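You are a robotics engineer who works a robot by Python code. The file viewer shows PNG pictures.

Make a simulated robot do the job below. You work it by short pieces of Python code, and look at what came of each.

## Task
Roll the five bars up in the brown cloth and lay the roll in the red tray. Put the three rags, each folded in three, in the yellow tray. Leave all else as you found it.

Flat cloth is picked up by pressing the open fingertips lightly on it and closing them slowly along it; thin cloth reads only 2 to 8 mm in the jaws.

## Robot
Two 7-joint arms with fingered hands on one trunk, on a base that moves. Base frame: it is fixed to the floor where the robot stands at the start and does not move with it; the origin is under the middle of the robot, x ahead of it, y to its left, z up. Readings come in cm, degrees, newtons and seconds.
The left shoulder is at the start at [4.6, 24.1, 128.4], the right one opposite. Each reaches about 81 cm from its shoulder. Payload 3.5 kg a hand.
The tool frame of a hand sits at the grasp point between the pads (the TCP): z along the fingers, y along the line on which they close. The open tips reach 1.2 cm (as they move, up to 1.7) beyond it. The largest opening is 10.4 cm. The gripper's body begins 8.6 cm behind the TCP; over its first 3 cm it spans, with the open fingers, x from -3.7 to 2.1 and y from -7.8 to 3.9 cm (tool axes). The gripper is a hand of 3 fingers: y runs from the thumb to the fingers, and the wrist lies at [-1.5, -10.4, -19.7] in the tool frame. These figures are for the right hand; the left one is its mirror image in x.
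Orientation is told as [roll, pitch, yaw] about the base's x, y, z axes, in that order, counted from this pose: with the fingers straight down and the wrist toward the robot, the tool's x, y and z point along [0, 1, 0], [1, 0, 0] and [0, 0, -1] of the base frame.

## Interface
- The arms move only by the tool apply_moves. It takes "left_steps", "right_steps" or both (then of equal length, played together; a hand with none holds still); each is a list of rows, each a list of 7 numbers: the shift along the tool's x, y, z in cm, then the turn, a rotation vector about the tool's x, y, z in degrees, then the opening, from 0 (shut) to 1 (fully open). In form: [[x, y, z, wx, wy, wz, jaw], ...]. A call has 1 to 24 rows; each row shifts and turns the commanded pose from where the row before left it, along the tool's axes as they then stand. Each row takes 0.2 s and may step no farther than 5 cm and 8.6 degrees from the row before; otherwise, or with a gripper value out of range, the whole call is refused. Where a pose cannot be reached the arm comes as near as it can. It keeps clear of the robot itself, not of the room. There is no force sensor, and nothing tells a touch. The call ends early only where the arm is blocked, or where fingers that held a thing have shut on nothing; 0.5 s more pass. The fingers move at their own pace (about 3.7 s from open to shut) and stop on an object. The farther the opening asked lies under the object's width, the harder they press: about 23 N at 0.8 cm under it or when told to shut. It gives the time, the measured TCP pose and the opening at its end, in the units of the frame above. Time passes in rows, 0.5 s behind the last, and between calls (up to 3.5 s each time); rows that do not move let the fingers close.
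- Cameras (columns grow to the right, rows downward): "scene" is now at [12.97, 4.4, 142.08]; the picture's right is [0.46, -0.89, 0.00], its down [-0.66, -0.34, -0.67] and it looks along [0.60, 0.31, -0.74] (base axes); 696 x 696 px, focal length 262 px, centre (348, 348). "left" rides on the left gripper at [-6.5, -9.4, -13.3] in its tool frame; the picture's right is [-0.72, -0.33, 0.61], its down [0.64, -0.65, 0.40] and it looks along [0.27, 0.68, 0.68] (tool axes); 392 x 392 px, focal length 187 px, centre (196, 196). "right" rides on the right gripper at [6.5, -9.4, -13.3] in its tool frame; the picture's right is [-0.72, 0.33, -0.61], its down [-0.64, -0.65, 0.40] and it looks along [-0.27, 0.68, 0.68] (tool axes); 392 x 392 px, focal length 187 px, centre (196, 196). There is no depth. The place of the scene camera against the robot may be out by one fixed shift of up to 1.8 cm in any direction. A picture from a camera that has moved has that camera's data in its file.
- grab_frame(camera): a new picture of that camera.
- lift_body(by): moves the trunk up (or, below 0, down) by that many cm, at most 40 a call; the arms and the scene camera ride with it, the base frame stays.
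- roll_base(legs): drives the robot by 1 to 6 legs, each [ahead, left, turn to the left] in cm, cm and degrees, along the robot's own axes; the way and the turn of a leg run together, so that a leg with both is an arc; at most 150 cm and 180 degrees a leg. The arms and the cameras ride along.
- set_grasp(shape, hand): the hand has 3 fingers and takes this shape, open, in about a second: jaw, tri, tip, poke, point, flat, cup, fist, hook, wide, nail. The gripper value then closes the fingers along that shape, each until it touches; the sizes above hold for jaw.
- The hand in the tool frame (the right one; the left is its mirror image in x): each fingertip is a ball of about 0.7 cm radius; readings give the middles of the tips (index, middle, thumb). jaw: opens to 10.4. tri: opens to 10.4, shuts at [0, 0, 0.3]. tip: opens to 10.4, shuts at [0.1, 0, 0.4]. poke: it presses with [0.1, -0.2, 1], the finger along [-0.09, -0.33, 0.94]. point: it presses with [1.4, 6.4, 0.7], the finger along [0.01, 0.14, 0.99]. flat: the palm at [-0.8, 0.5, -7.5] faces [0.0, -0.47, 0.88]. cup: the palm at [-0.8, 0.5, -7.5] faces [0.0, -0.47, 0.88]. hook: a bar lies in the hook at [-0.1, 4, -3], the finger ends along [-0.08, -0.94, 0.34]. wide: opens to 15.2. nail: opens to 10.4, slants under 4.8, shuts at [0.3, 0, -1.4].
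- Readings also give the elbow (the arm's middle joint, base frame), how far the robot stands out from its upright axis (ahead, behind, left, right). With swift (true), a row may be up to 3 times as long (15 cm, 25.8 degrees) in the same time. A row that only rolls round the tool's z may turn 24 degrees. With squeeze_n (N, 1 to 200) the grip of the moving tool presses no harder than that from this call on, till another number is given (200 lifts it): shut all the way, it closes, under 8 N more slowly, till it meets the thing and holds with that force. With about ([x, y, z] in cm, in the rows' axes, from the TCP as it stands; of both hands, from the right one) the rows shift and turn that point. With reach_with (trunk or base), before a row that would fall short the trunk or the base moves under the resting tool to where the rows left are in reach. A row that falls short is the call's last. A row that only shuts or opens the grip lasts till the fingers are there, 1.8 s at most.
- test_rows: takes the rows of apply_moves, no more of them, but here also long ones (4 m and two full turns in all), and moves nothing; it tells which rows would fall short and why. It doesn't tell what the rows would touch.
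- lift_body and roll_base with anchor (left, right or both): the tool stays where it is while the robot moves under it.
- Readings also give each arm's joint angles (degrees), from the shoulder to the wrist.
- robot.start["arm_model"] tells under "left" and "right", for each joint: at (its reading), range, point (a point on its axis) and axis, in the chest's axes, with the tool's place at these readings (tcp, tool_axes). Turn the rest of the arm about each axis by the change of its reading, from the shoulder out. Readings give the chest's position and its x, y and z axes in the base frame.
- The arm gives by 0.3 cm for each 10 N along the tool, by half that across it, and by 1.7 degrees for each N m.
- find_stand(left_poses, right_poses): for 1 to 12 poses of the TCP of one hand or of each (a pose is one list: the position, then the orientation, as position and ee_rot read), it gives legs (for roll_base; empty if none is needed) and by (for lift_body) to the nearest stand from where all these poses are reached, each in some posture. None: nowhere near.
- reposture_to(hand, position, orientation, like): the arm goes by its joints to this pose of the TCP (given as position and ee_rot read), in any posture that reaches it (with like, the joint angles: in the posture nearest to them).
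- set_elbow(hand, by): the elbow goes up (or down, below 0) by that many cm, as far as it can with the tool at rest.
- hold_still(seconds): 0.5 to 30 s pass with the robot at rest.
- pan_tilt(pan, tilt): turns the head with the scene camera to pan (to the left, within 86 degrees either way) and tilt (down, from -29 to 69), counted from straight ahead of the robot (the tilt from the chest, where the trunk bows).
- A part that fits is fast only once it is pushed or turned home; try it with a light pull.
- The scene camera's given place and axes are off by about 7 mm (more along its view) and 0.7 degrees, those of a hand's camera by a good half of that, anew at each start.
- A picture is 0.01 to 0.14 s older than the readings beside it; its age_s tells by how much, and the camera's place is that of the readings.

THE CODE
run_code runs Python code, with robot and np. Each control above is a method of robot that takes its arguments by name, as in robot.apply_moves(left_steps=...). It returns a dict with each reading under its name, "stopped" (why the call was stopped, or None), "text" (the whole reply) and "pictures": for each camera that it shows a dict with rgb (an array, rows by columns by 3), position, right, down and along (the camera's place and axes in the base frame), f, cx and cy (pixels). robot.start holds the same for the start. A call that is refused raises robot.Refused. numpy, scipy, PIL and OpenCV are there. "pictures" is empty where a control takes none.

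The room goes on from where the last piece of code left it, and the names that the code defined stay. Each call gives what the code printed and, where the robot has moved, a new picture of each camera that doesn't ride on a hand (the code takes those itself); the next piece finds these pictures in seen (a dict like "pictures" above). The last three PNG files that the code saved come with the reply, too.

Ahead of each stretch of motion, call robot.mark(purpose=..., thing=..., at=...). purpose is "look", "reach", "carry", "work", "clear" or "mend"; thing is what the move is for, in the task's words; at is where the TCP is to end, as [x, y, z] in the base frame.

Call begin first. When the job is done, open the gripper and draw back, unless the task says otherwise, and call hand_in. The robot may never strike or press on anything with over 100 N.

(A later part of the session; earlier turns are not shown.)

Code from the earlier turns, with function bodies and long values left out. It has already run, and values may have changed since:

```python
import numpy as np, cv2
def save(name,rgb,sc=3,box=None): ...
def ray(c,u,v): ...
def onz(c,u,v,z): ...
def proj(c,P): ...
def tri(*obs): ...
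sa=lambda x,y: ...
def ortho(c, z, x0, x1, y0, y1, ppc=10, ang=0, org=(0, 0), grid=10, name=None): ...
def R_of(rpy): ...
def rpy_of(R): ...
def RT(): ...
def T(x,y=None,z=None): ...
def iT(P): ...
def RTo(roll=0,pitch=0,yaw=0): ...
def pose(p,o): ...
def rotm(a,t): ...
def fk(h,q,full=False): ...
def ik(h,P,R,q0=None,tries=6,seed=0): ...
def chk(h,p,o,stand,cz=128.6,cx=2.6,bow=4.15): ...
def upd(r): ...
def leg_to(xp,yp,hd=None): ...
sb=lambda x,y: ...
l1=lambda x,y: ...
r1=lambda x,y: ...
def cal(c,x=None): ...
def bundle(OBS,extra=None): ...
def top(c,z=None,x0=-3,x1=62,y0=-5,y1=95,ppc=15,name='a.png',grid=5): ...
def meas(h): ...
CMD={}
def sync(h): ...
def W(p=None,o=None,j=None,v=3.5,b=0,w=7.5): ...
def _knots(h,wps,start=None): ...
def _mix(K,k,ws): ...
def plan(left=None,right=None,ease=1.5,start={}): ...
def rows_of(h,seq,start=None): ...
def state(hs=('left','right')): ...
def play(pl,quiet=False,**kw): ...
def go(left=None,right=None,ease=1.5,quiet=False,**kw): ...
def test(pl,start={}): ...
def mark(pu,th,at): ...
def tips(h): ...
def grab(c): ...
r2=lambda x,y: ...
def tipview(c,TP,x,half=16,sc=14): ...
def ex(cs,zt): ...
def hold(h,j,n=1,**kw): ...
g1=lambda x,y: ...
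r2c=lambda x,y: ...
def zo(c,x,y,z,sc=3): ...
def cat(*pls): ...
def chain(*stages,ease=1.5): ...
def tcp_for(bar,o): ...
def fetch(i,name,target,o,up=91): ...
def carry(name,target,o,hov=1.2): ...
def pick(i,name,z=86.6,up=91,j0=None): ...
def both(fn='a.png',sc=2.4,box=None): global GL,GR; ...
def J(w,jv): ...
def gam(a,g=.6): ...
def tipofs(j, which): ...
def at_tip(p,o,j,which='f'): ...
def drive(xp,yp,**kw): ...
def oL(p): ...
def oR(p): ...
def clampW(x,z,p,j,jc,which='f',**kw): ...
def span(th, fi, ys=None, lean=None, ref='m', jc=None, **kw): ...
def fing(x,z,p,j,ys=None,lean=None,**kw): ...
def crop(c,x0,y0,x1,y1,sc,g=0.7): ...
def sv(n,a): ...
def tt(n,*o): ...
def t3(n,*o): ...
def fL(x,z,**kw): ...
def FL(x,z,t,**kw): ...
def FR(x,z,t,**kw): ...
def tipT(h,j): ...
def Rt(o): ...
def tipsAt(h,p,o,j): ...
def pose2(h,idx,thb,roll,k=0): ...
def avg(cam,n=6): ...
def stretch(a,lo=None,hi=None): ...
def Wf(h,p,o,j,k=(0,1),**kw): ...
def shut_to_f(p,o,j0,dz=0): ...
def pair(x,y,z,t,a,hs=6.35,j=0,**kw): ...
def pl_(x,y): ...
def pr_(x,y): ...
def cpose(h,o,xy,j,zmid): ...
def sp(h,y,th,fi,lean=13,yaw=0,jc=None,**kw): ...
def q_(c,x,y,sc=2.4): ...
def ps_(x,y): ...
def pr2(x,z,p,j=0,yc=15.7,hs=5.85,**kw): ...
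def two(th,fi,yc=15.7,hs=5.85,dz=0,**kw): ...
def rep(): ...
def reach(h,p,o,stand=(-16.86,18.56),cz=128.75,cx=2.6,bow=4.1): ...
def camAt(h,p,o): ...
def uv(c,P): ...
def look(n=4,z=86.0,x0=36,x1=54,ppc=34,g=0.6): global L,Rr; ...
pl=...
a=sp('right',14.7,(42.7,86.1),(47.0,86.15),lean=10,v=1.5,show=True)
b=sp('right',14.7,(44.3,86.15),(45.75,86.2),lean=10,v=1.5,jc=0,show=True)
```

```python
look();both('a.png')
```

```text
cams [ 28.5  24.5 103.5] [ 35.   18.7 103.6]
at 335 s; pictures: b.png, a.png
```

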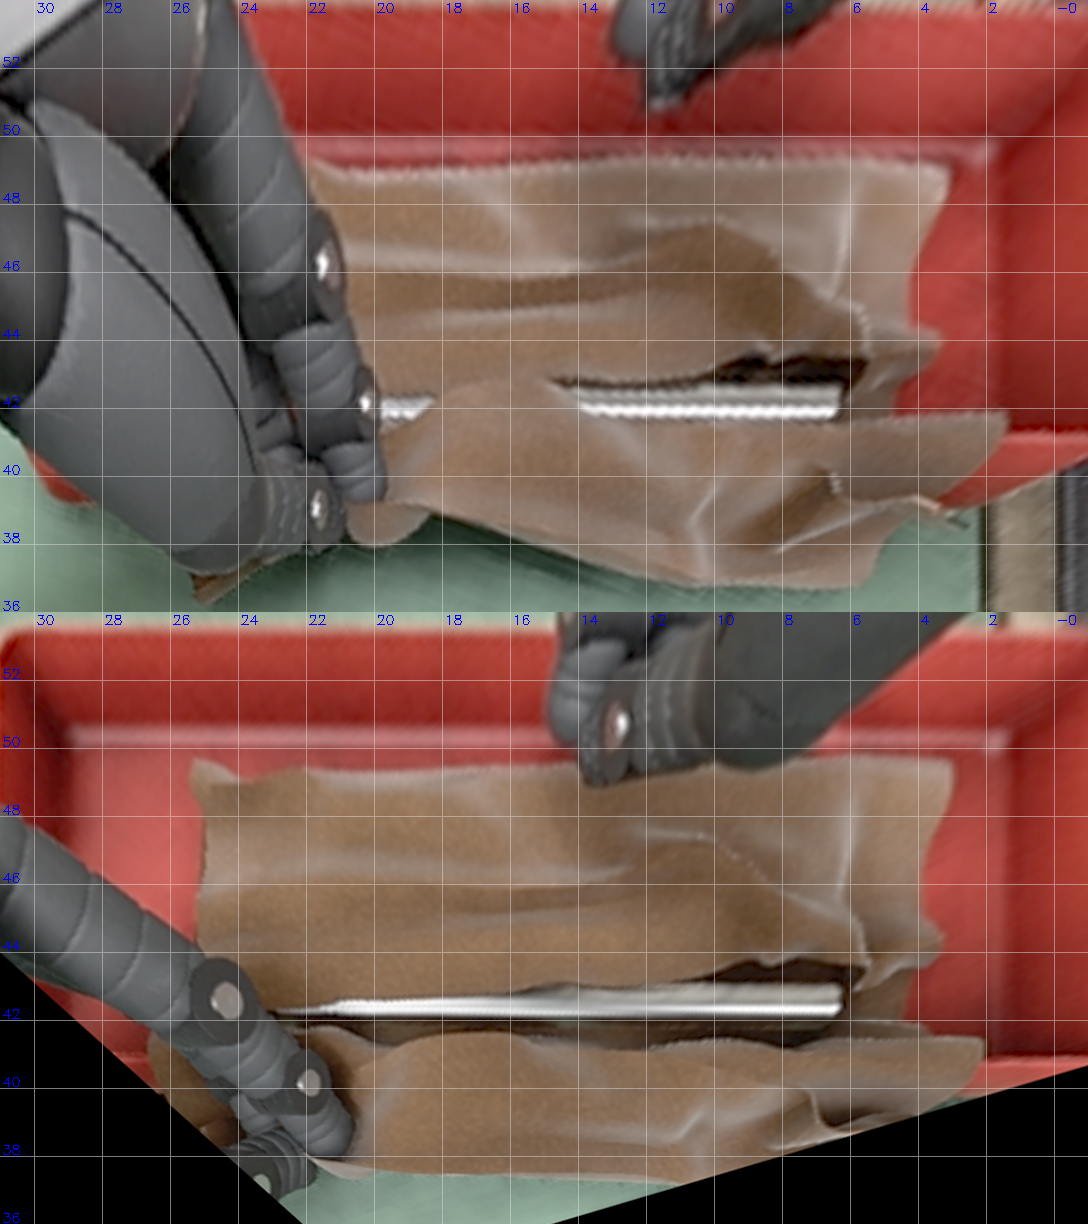

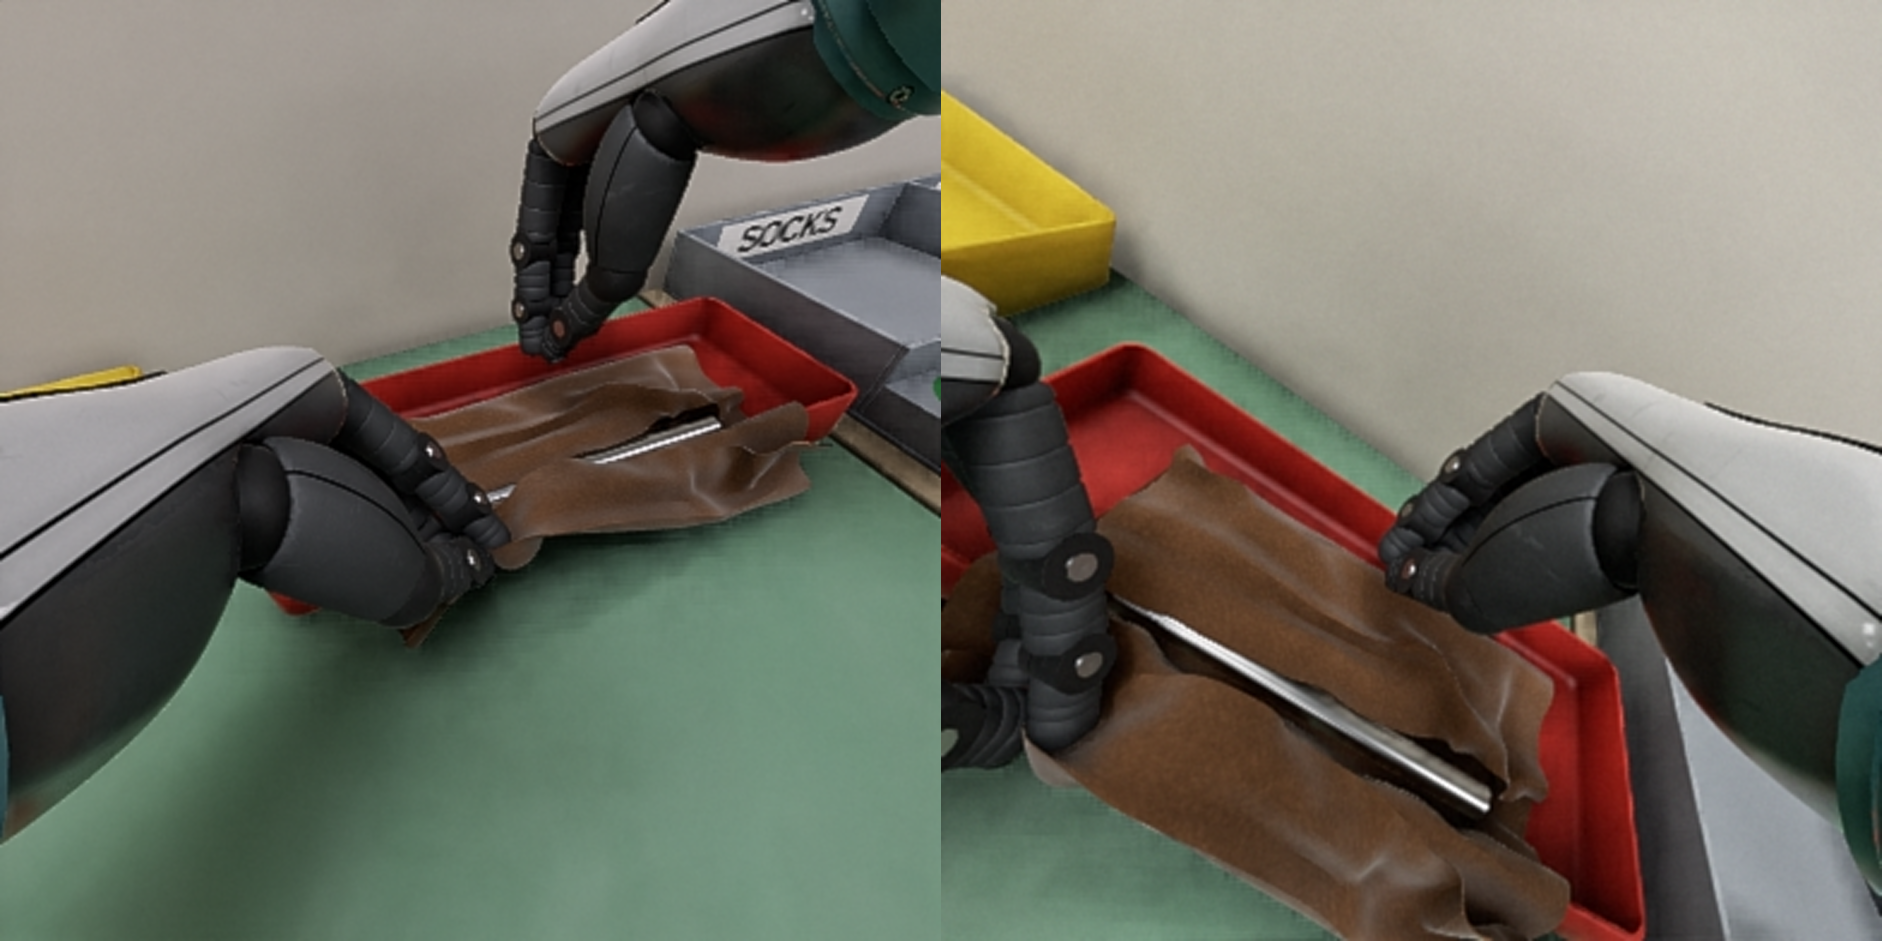

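```python
mark('mend','far flap of the brown cloth',[45.9,14.6,86.8])
a=sp('right',14.7,(43.3,86.3),(48.5,86.35),lean=10,v=1.3,show=True)
u=dict(a);u['p']=np.array(a['p'])+[0,0,2.2];u['b']=0.8
go(None,[u,a]);rep();both('a.png')
```

```text
right [45.9  86.78 -3.09  3.75]
rows 10 clock 337.2 wall 10
  right [45.93 14.74 86.94] [10.1 -3.1  0.2] grip 3.47 dP [0.03 0.04 0.16] dR 0.2 q [ 68  11 -90  55  36 -41  71] elb [ 15.  -8. 115.]
left tips [[37.87, 21.0, 88.74], [38.18, 22.69, 87.6], [37.23, 22.04, 88.52]] defl [[-0.09, -0.32, 0.06], [0.24, 0.02, -0.02], [0.29, 0.49, -0.32]]
right tips [[48.58, 15.36, 86.91], [48.53, 13.78, 86.44], [43.35, 14.81, 86.55]] defl [[-0.03, 0.08, -0.1], [0.04, -0.0, 0.08], [0.04, 0.02, -0.08]]
at 337 s; pictures: scene, a.png
```

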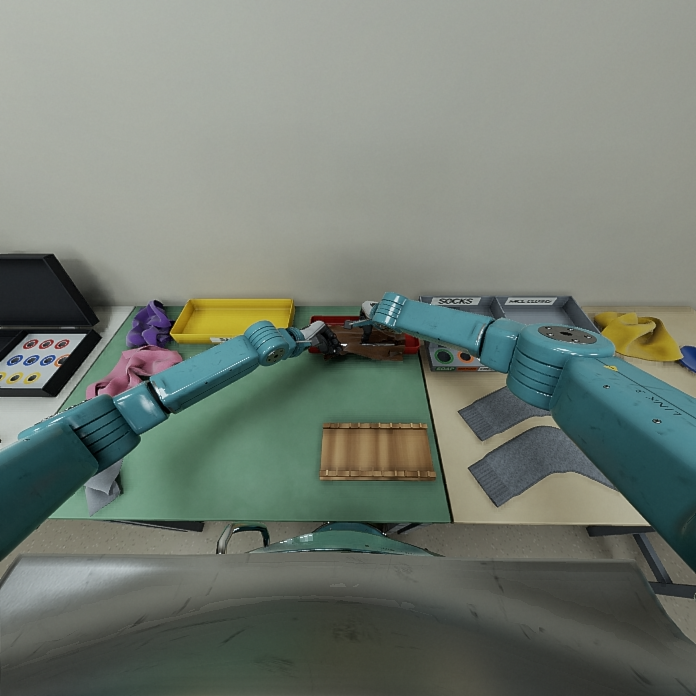

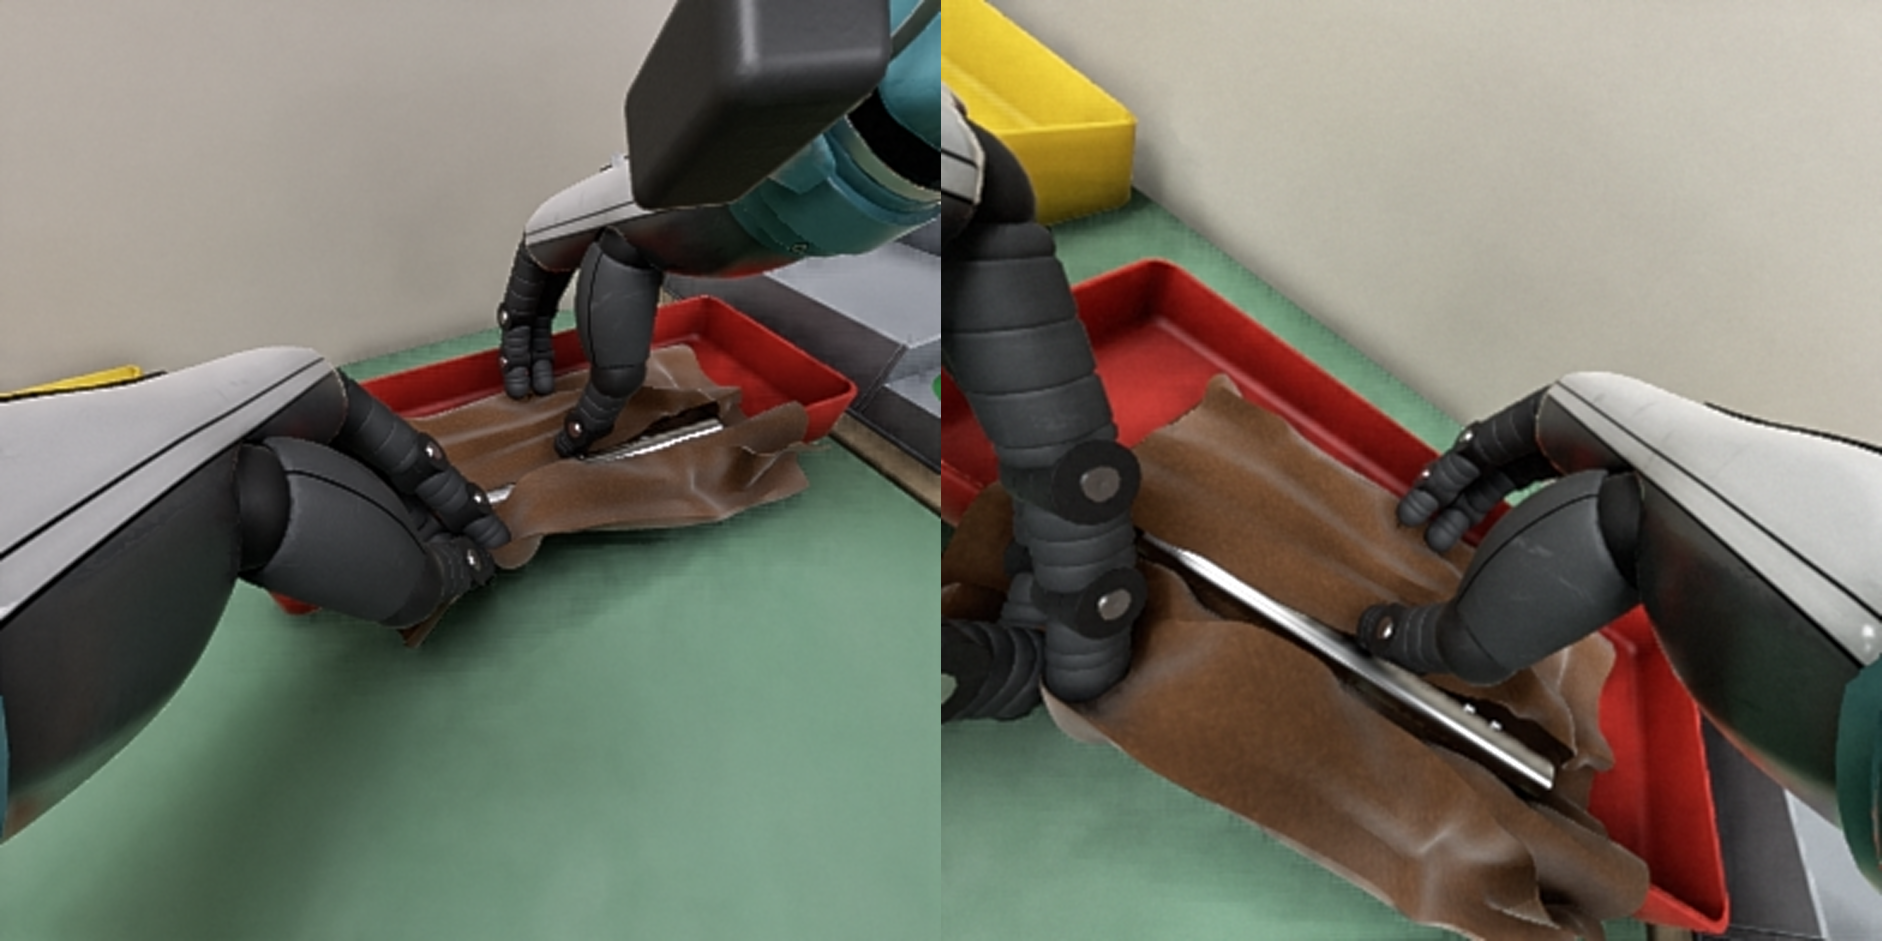

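```python
b=sp('right',14.7,(44.9,86.25),(47.4,86.3),lean=10,v=1.5,show=True)
go(None,[J(b,0.3)],ease=0.5);rep();both('a.png')
```

```text
right [46.12 86.73 -6.43  1.04]
rows 10 clock 339.8 wall 16
  right [46.12 14.78 86.84] [10.  -6.7 -0. ] grip 1.09 dP [-0.    0.08  0.11] dR 0.3 q [ 66  12 -90  58  28 -41  76] elb [ 14.  -8. 115.]
left tips [[37.87, 21.0, 88.73], [38.18, 22.69, 87.59], [37.23, 22.04, 88.51]] defl [[-0.09, -0.32, 0.06], [0.24, 0.02, -0.02], [0.29, 0.49, -0.32]]
right tips [[47.04, 15.32, 86.75], [47.1, 13.71, 86.65], [45.72, 14.86, 86.82]] defl [[-0.11, -0.32, -0.09], [-0.01, -0.27, -0.27], [0.08, 0.87, -0.35]]
at 340 s; pictures: scene, a.png
```

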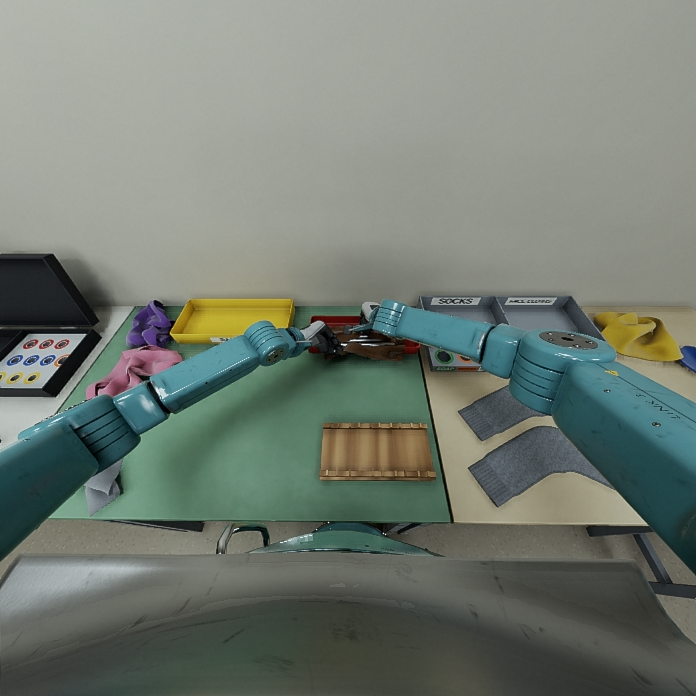

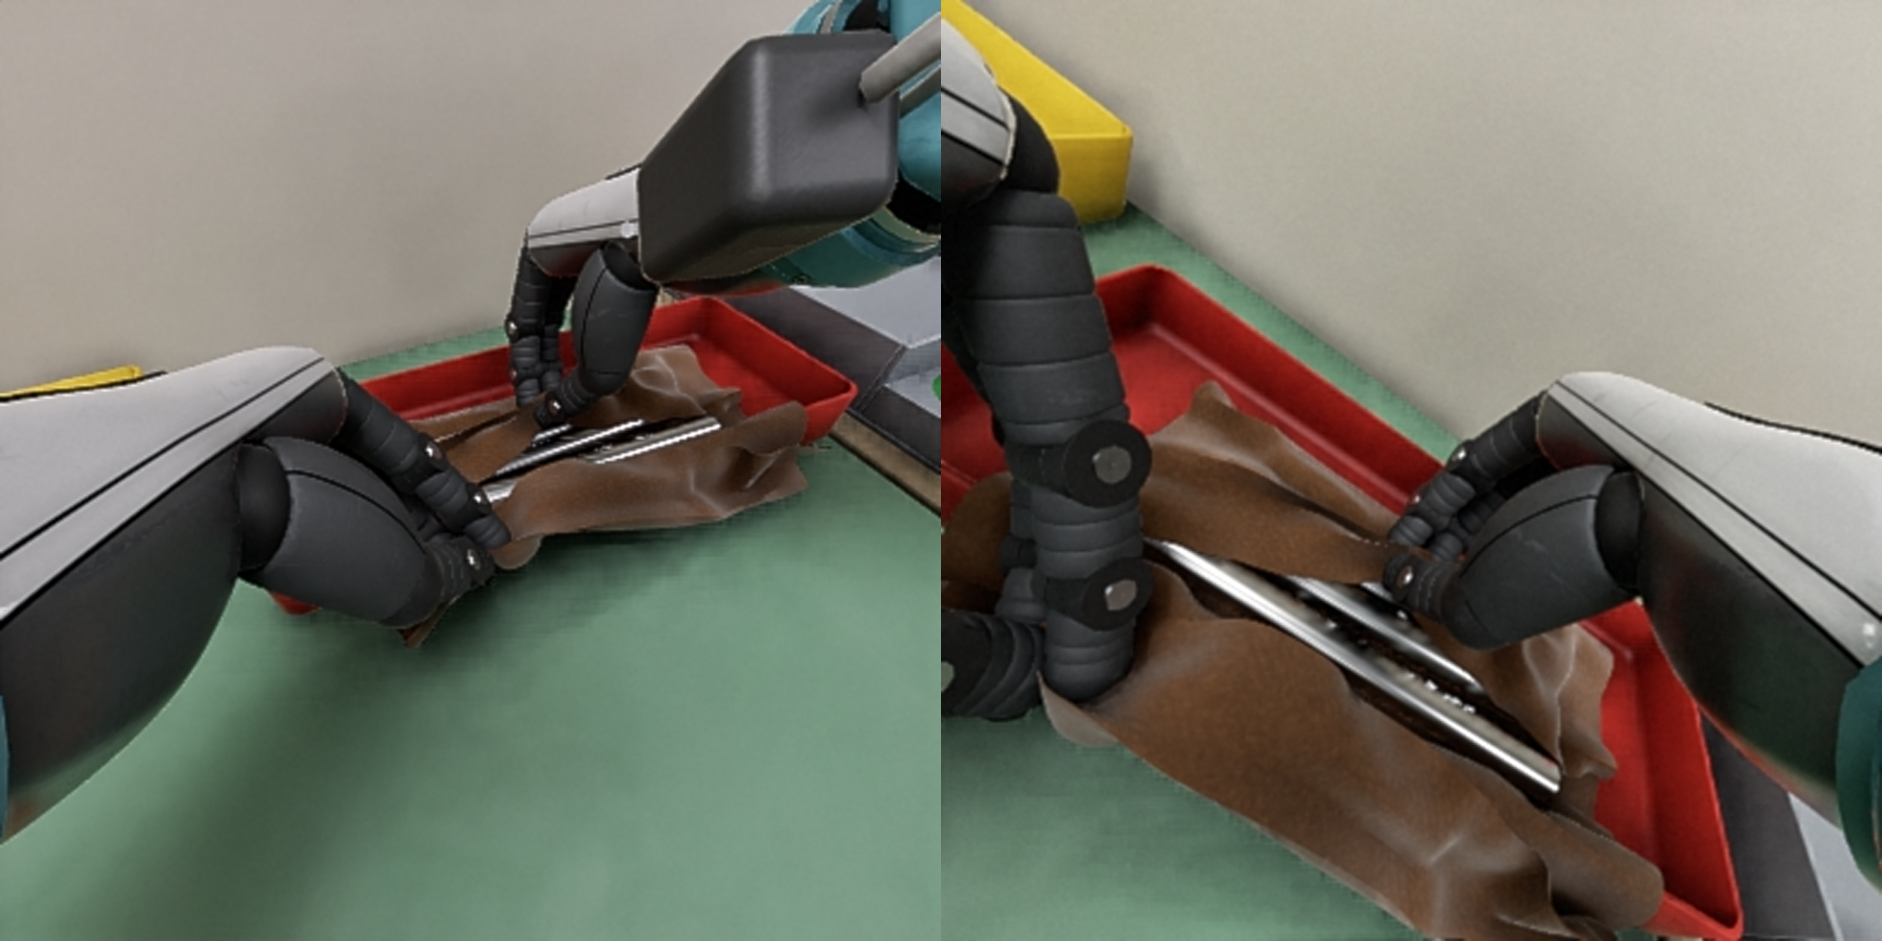

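```python
p=CMD['right'][0]
play(chain(dict(right=[W(p+[0,0,0.15],[10,-7,0],0)],ease=0.5),dict(n=1,right=0)));rep()
go(None,[W([47.0,14.7,90.8],[10,-8,0],0,v=1.2)]);rep()
look();both('a.png')
```

```text
rows 4 clock 341.1 wall 9
  right [46.15 14.74 86.93] [10.1 -7.3  0.1] grip 0.47 dP [0.03 0.04 0.05] dR 0.3 q [ 66  12 -90  58  27 -41  77] elb [ 14.  -8. 115.]
left tips [[37.88, 21.01, 88.73], [38.18, 22.7, 87.59], [37.23, 22.05, 88.51]] defl [[-0.09, -0.32, 0.06], [0.24, 0.02, -0.02], [0.29, 0.49, -0.32]]
right tips [[47.07, 14.94, 86.75], [46.79, 13.58, 86.62], [45.82, 14.61, 86.74]] defl [[-0.46, 0.19, -0.05], [-0.11, -0.11, -0.2], [-0.16, 0.4, -0.22]]
rows 5 clock 342.6 wall 8
  right [47.   14.68 90.73] [10.  -8.2 -0. ] grip 0.16 dP [ 0.   -0.02 -0.07] dR 0.2 q [ 70  14 -90  63  30 -44  77] elb [ 15.  -9. 117.]
left tips [[37.92, 21.01, 88.74], [38.23, 22.69, 87.6], [37.27, 22.05, 88.52]] defl [[-0.09, -0.32, 0.06], [0.24, 0.02, -0.02], [0.29, 0.49, -0.32]]
right tips [[47.86, 15.48, 90.58], [47.69, 13.61, 90.39], [46.66, 14.79, 90.52]] defl [[0.14, 0.13, 0.03], [-0.03, -0.07, -0.14], [0.08, 0.38, -0.16]]
cams [ 28.5  24.4 103.5] [ 35.7  18.9 103.5]
at 343 s; pictures: scene, b.png, a.png
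```

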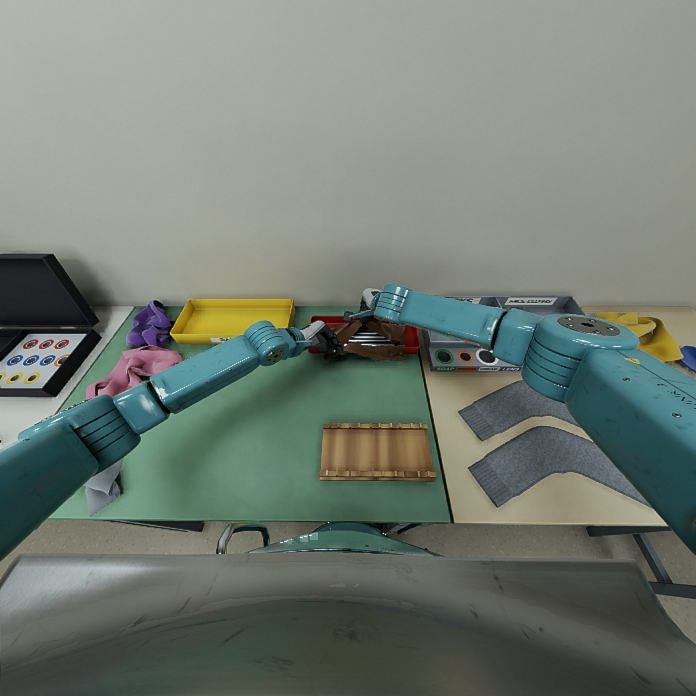

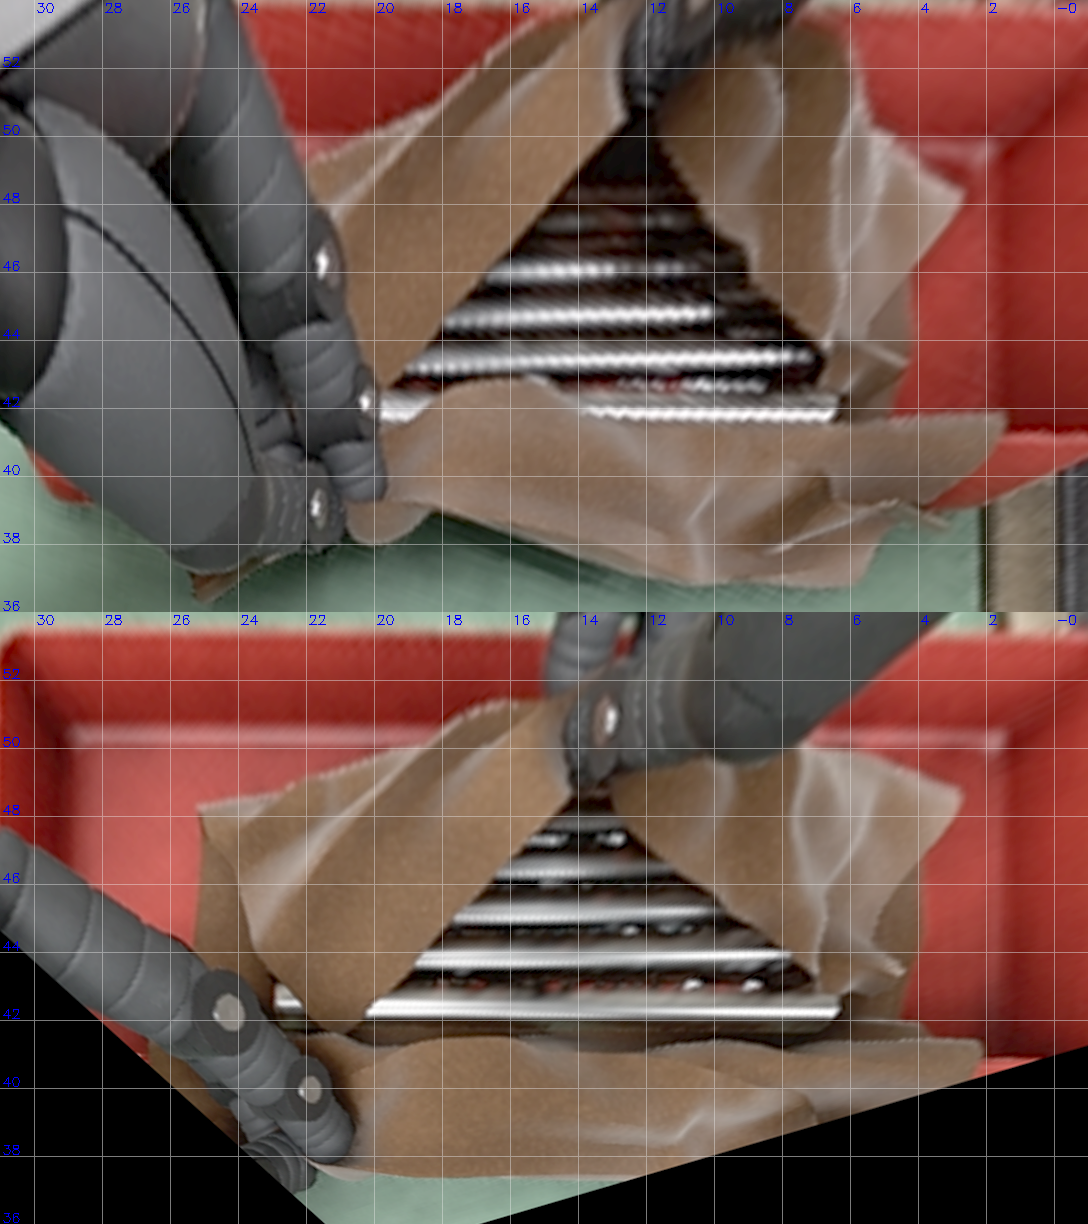

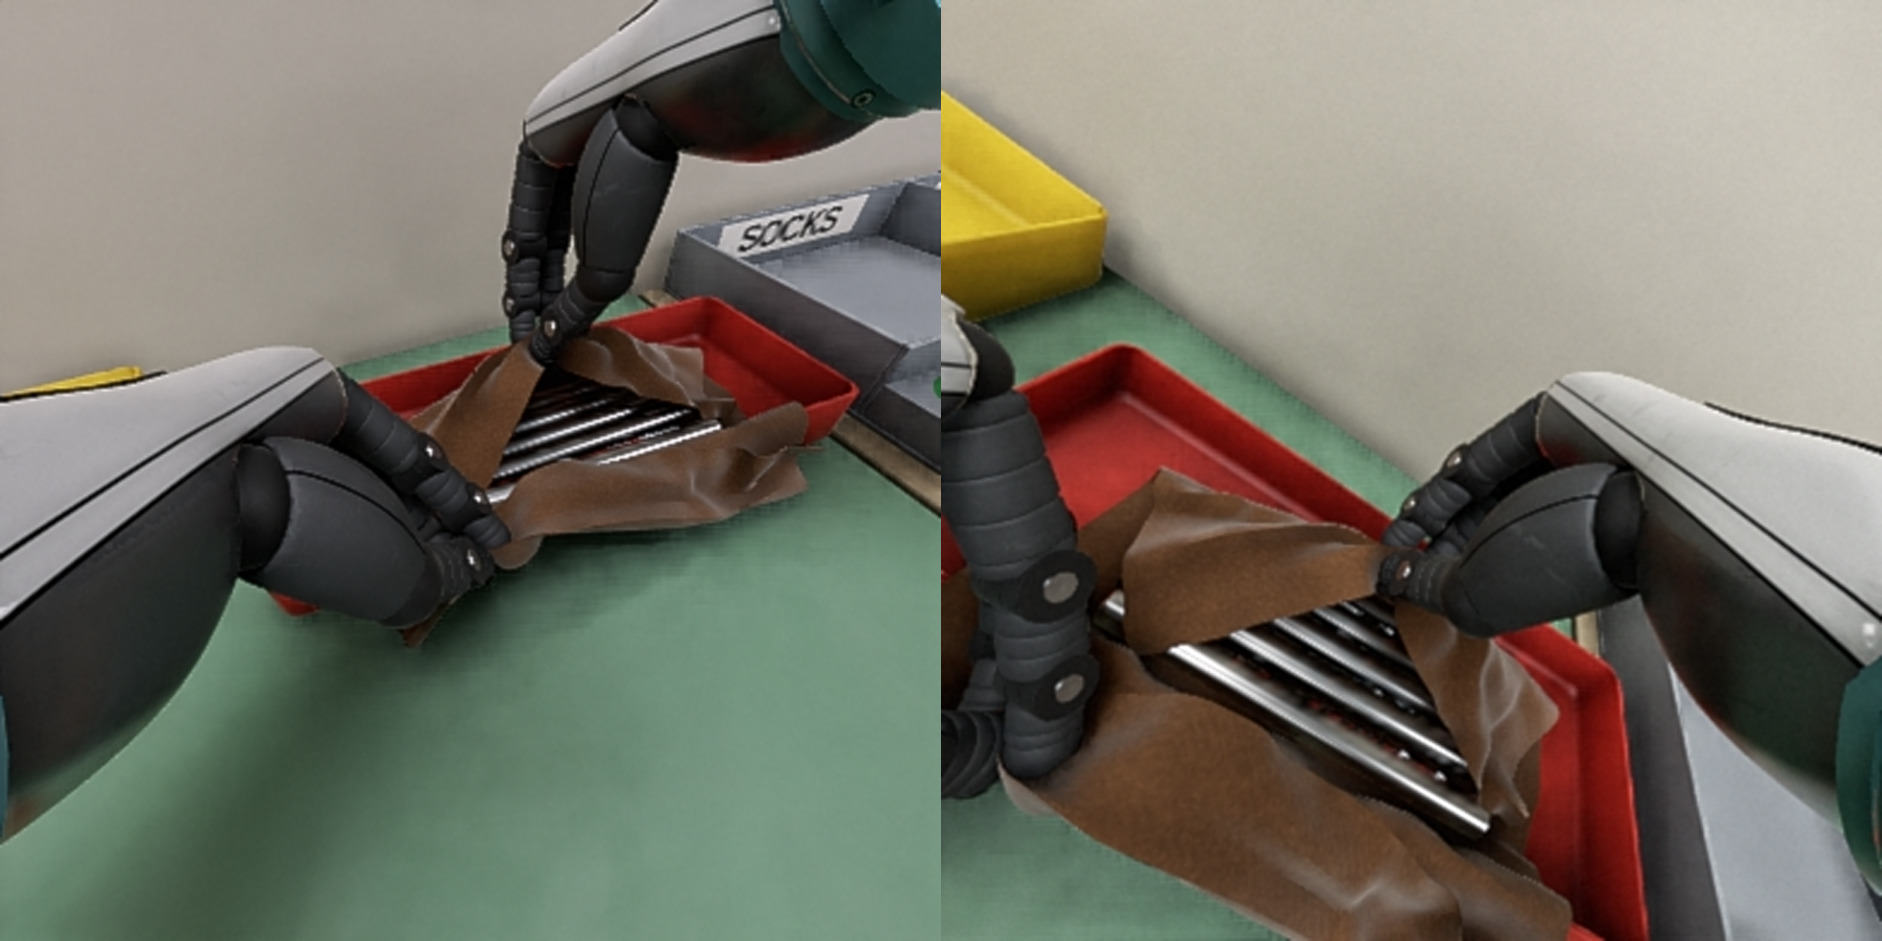

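```python
mark('mend','far flap of the brown cloth',[51.5,14.7,93.3])
go([W([39.3,21.8,89.4],[-36,2,0],0,v=1.2)],[W([51.3,14.7,93.0],[10,-20,0],0,v=1.2)]);rep()
look();both('a.png')
```

```text
rows 6 clock 344.4 wall 14
  left [39.33 21.79 89.51] [-36.    2.   -0.2] grip 0.0 dP [ 0.03 -0.01  0.11] dR 0.2 q [ 49  23 -64  78  40 -38  64] elb [  9.  53. 109.]
  right [51.24 14.73 92.91] [  9.9 -19.6   0.1] grip 0.04 dP [-0.06  0.03 -0.09] dR 0.4 q [ 69  12 -88  58  14 -38  84] elb [ 15.  -8. 116.]
left tips [[39.79, 21.04, 89.68], [40.01, 22.66, 88.41], [39.06, 22.01, 89.33]] defl [[-0.11, -0.24, -0.09], [0.24, 0.02, -0.02], [0.29, 0.49, -0.32]]
right tips [[52.09, 15.31, 92.84], [51.83, 13.68, 92.72], [50.95, 14.75, 92.58]] defl [[-0.09, 0.08, 0.07], [0.0, -0.21, -0.19], [-0.02, 0.37, -0.12]]
cams [ 30.3  24.4 104.4] [ 37.6  18.9 103.2]
at 345 s; pictures: scene, b.png, a.png
```

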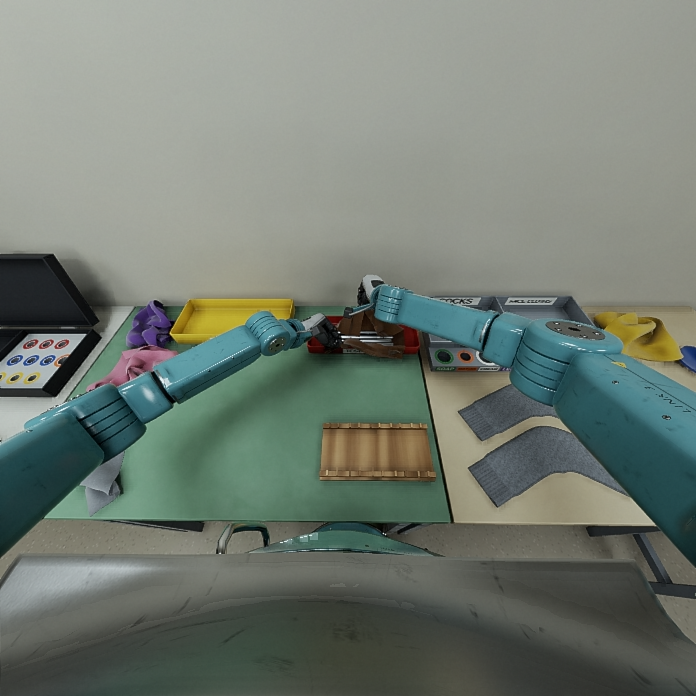

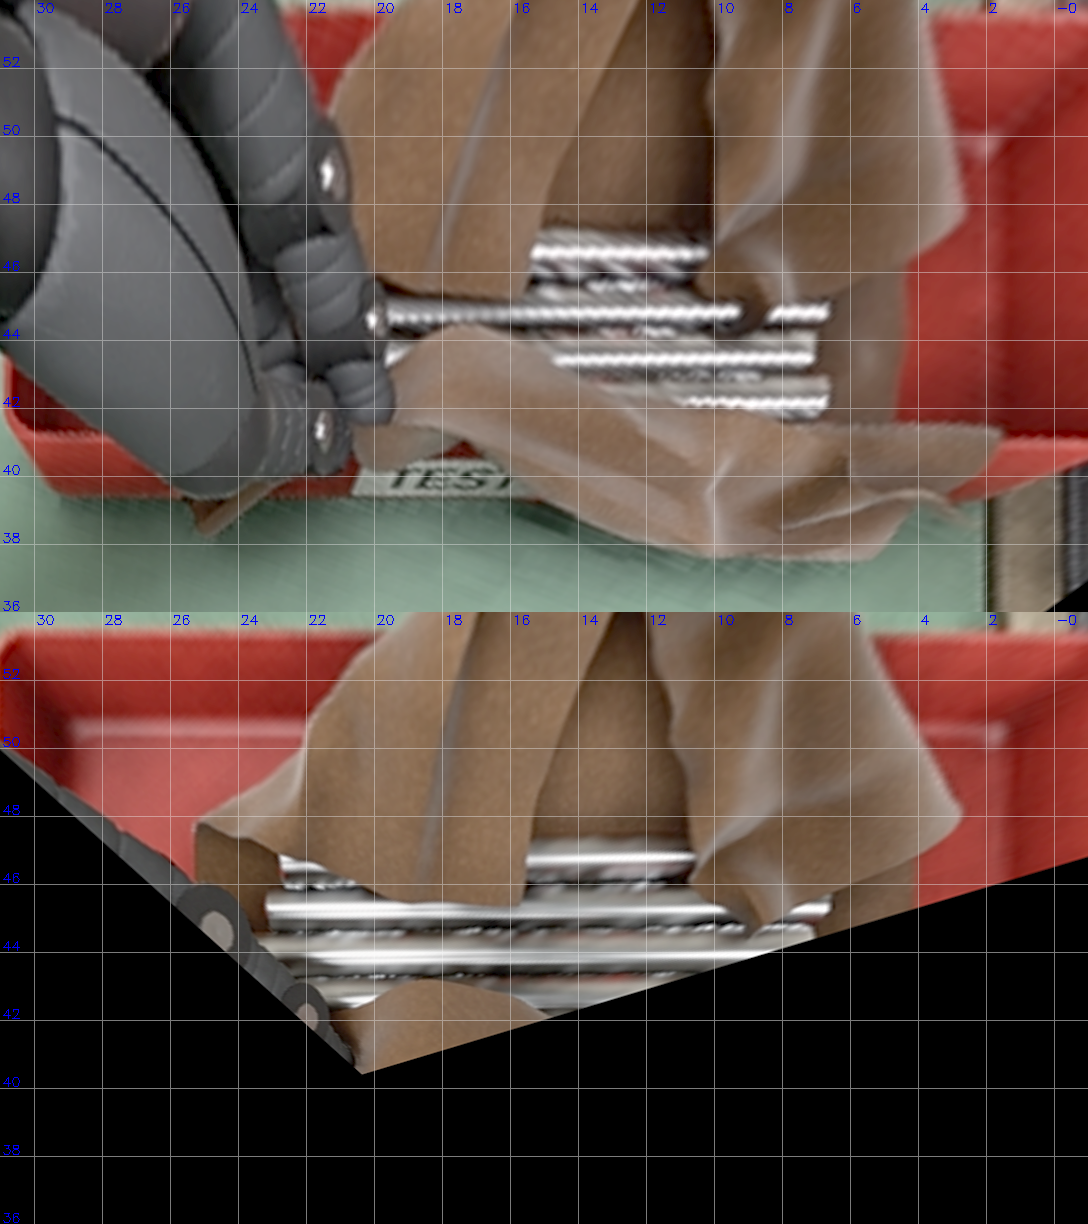

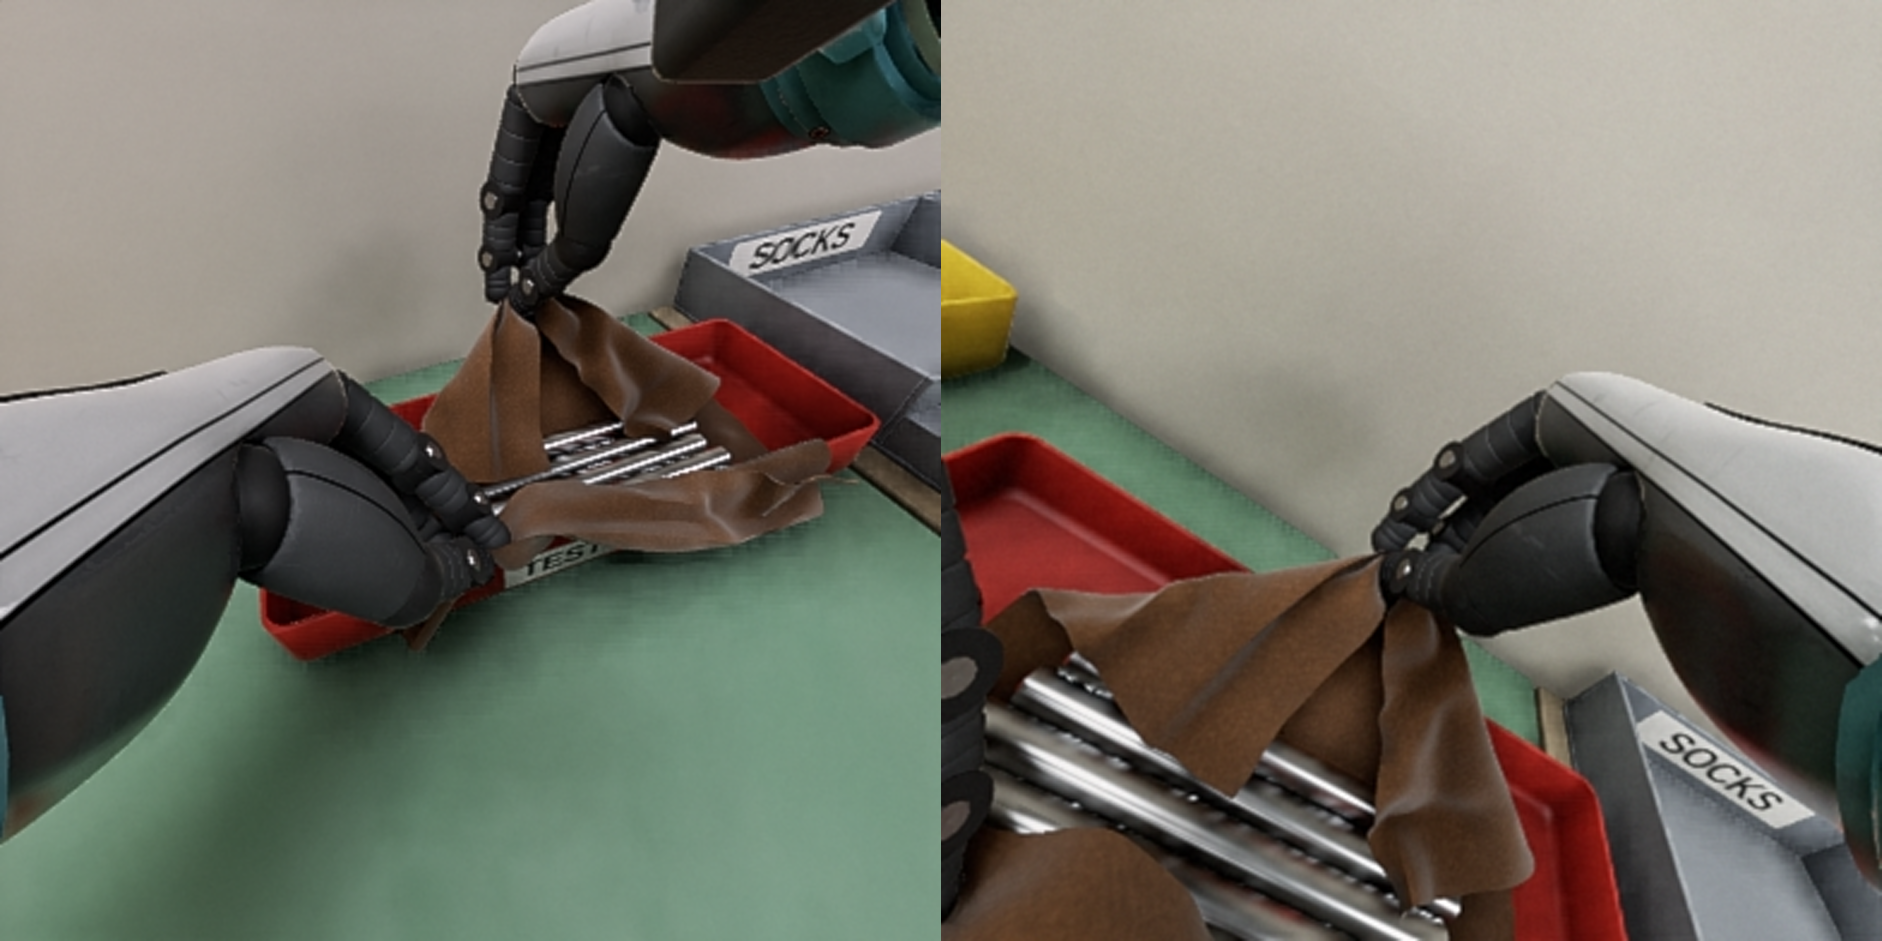

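```python
mark('mend','roll of five bars in the brown cloth',[54,14.7,91.6])
go([W([40.3,21.8,90.3],[-34,0,0],0,v=0.8,b=0.5),W([41.7,21.8,90.4],[-34,0,0],0,v=0.8)],[W([52.8,14.7,91.7],[10,-27,0],0,v=0.8,b=0.5),W([54.3,14.7,91.7],[10,-32,0],0,v=0.8)]);rep()
look();both('a.png')
```

```text
rows 6 clock 346.5 wall 10
  left [41.77 21.78 90.47] [-34.2  -0.1  -0.2] grip 0.0 dP [ 0.07 -0.02  0.07] dR 0.3 q [ 52  21 -64  73  41 -37  61] elb [ 10.  52. 110.]
  right [54.22 14.74 91.5 ] [  9.9 -31.8   0. ] grip 0.0 dP [-0.08  0.04 -0.2 ] dR 0.2 q [ 62   5 -82  43 -19 -29 103] elb [ 14.  -4. 113.]
left tips [[42.22, 21.03, 90.63], [42.49, 22.69, 89.42], [41.51, 22.01, 90.29]] defl [[-0.11, -0.24, -0.09], [0.24, 0.02, -0.02], [0.29, 0.49, -0.32]]
right tips [[55.0, 15.39, 91.64], [54.78, 13.82, 91.31], [53.92, 14.81, 91.12]] defl [[-0.01, 0.04, 0.02], [0.11, -0.32, -0.09], [0.04, 0.3, -0.16]]
cams [ 32.2  24.  105.1] [38.8 19.  98.6]
at 347 s; pictures: scene, b.png, a.png
```

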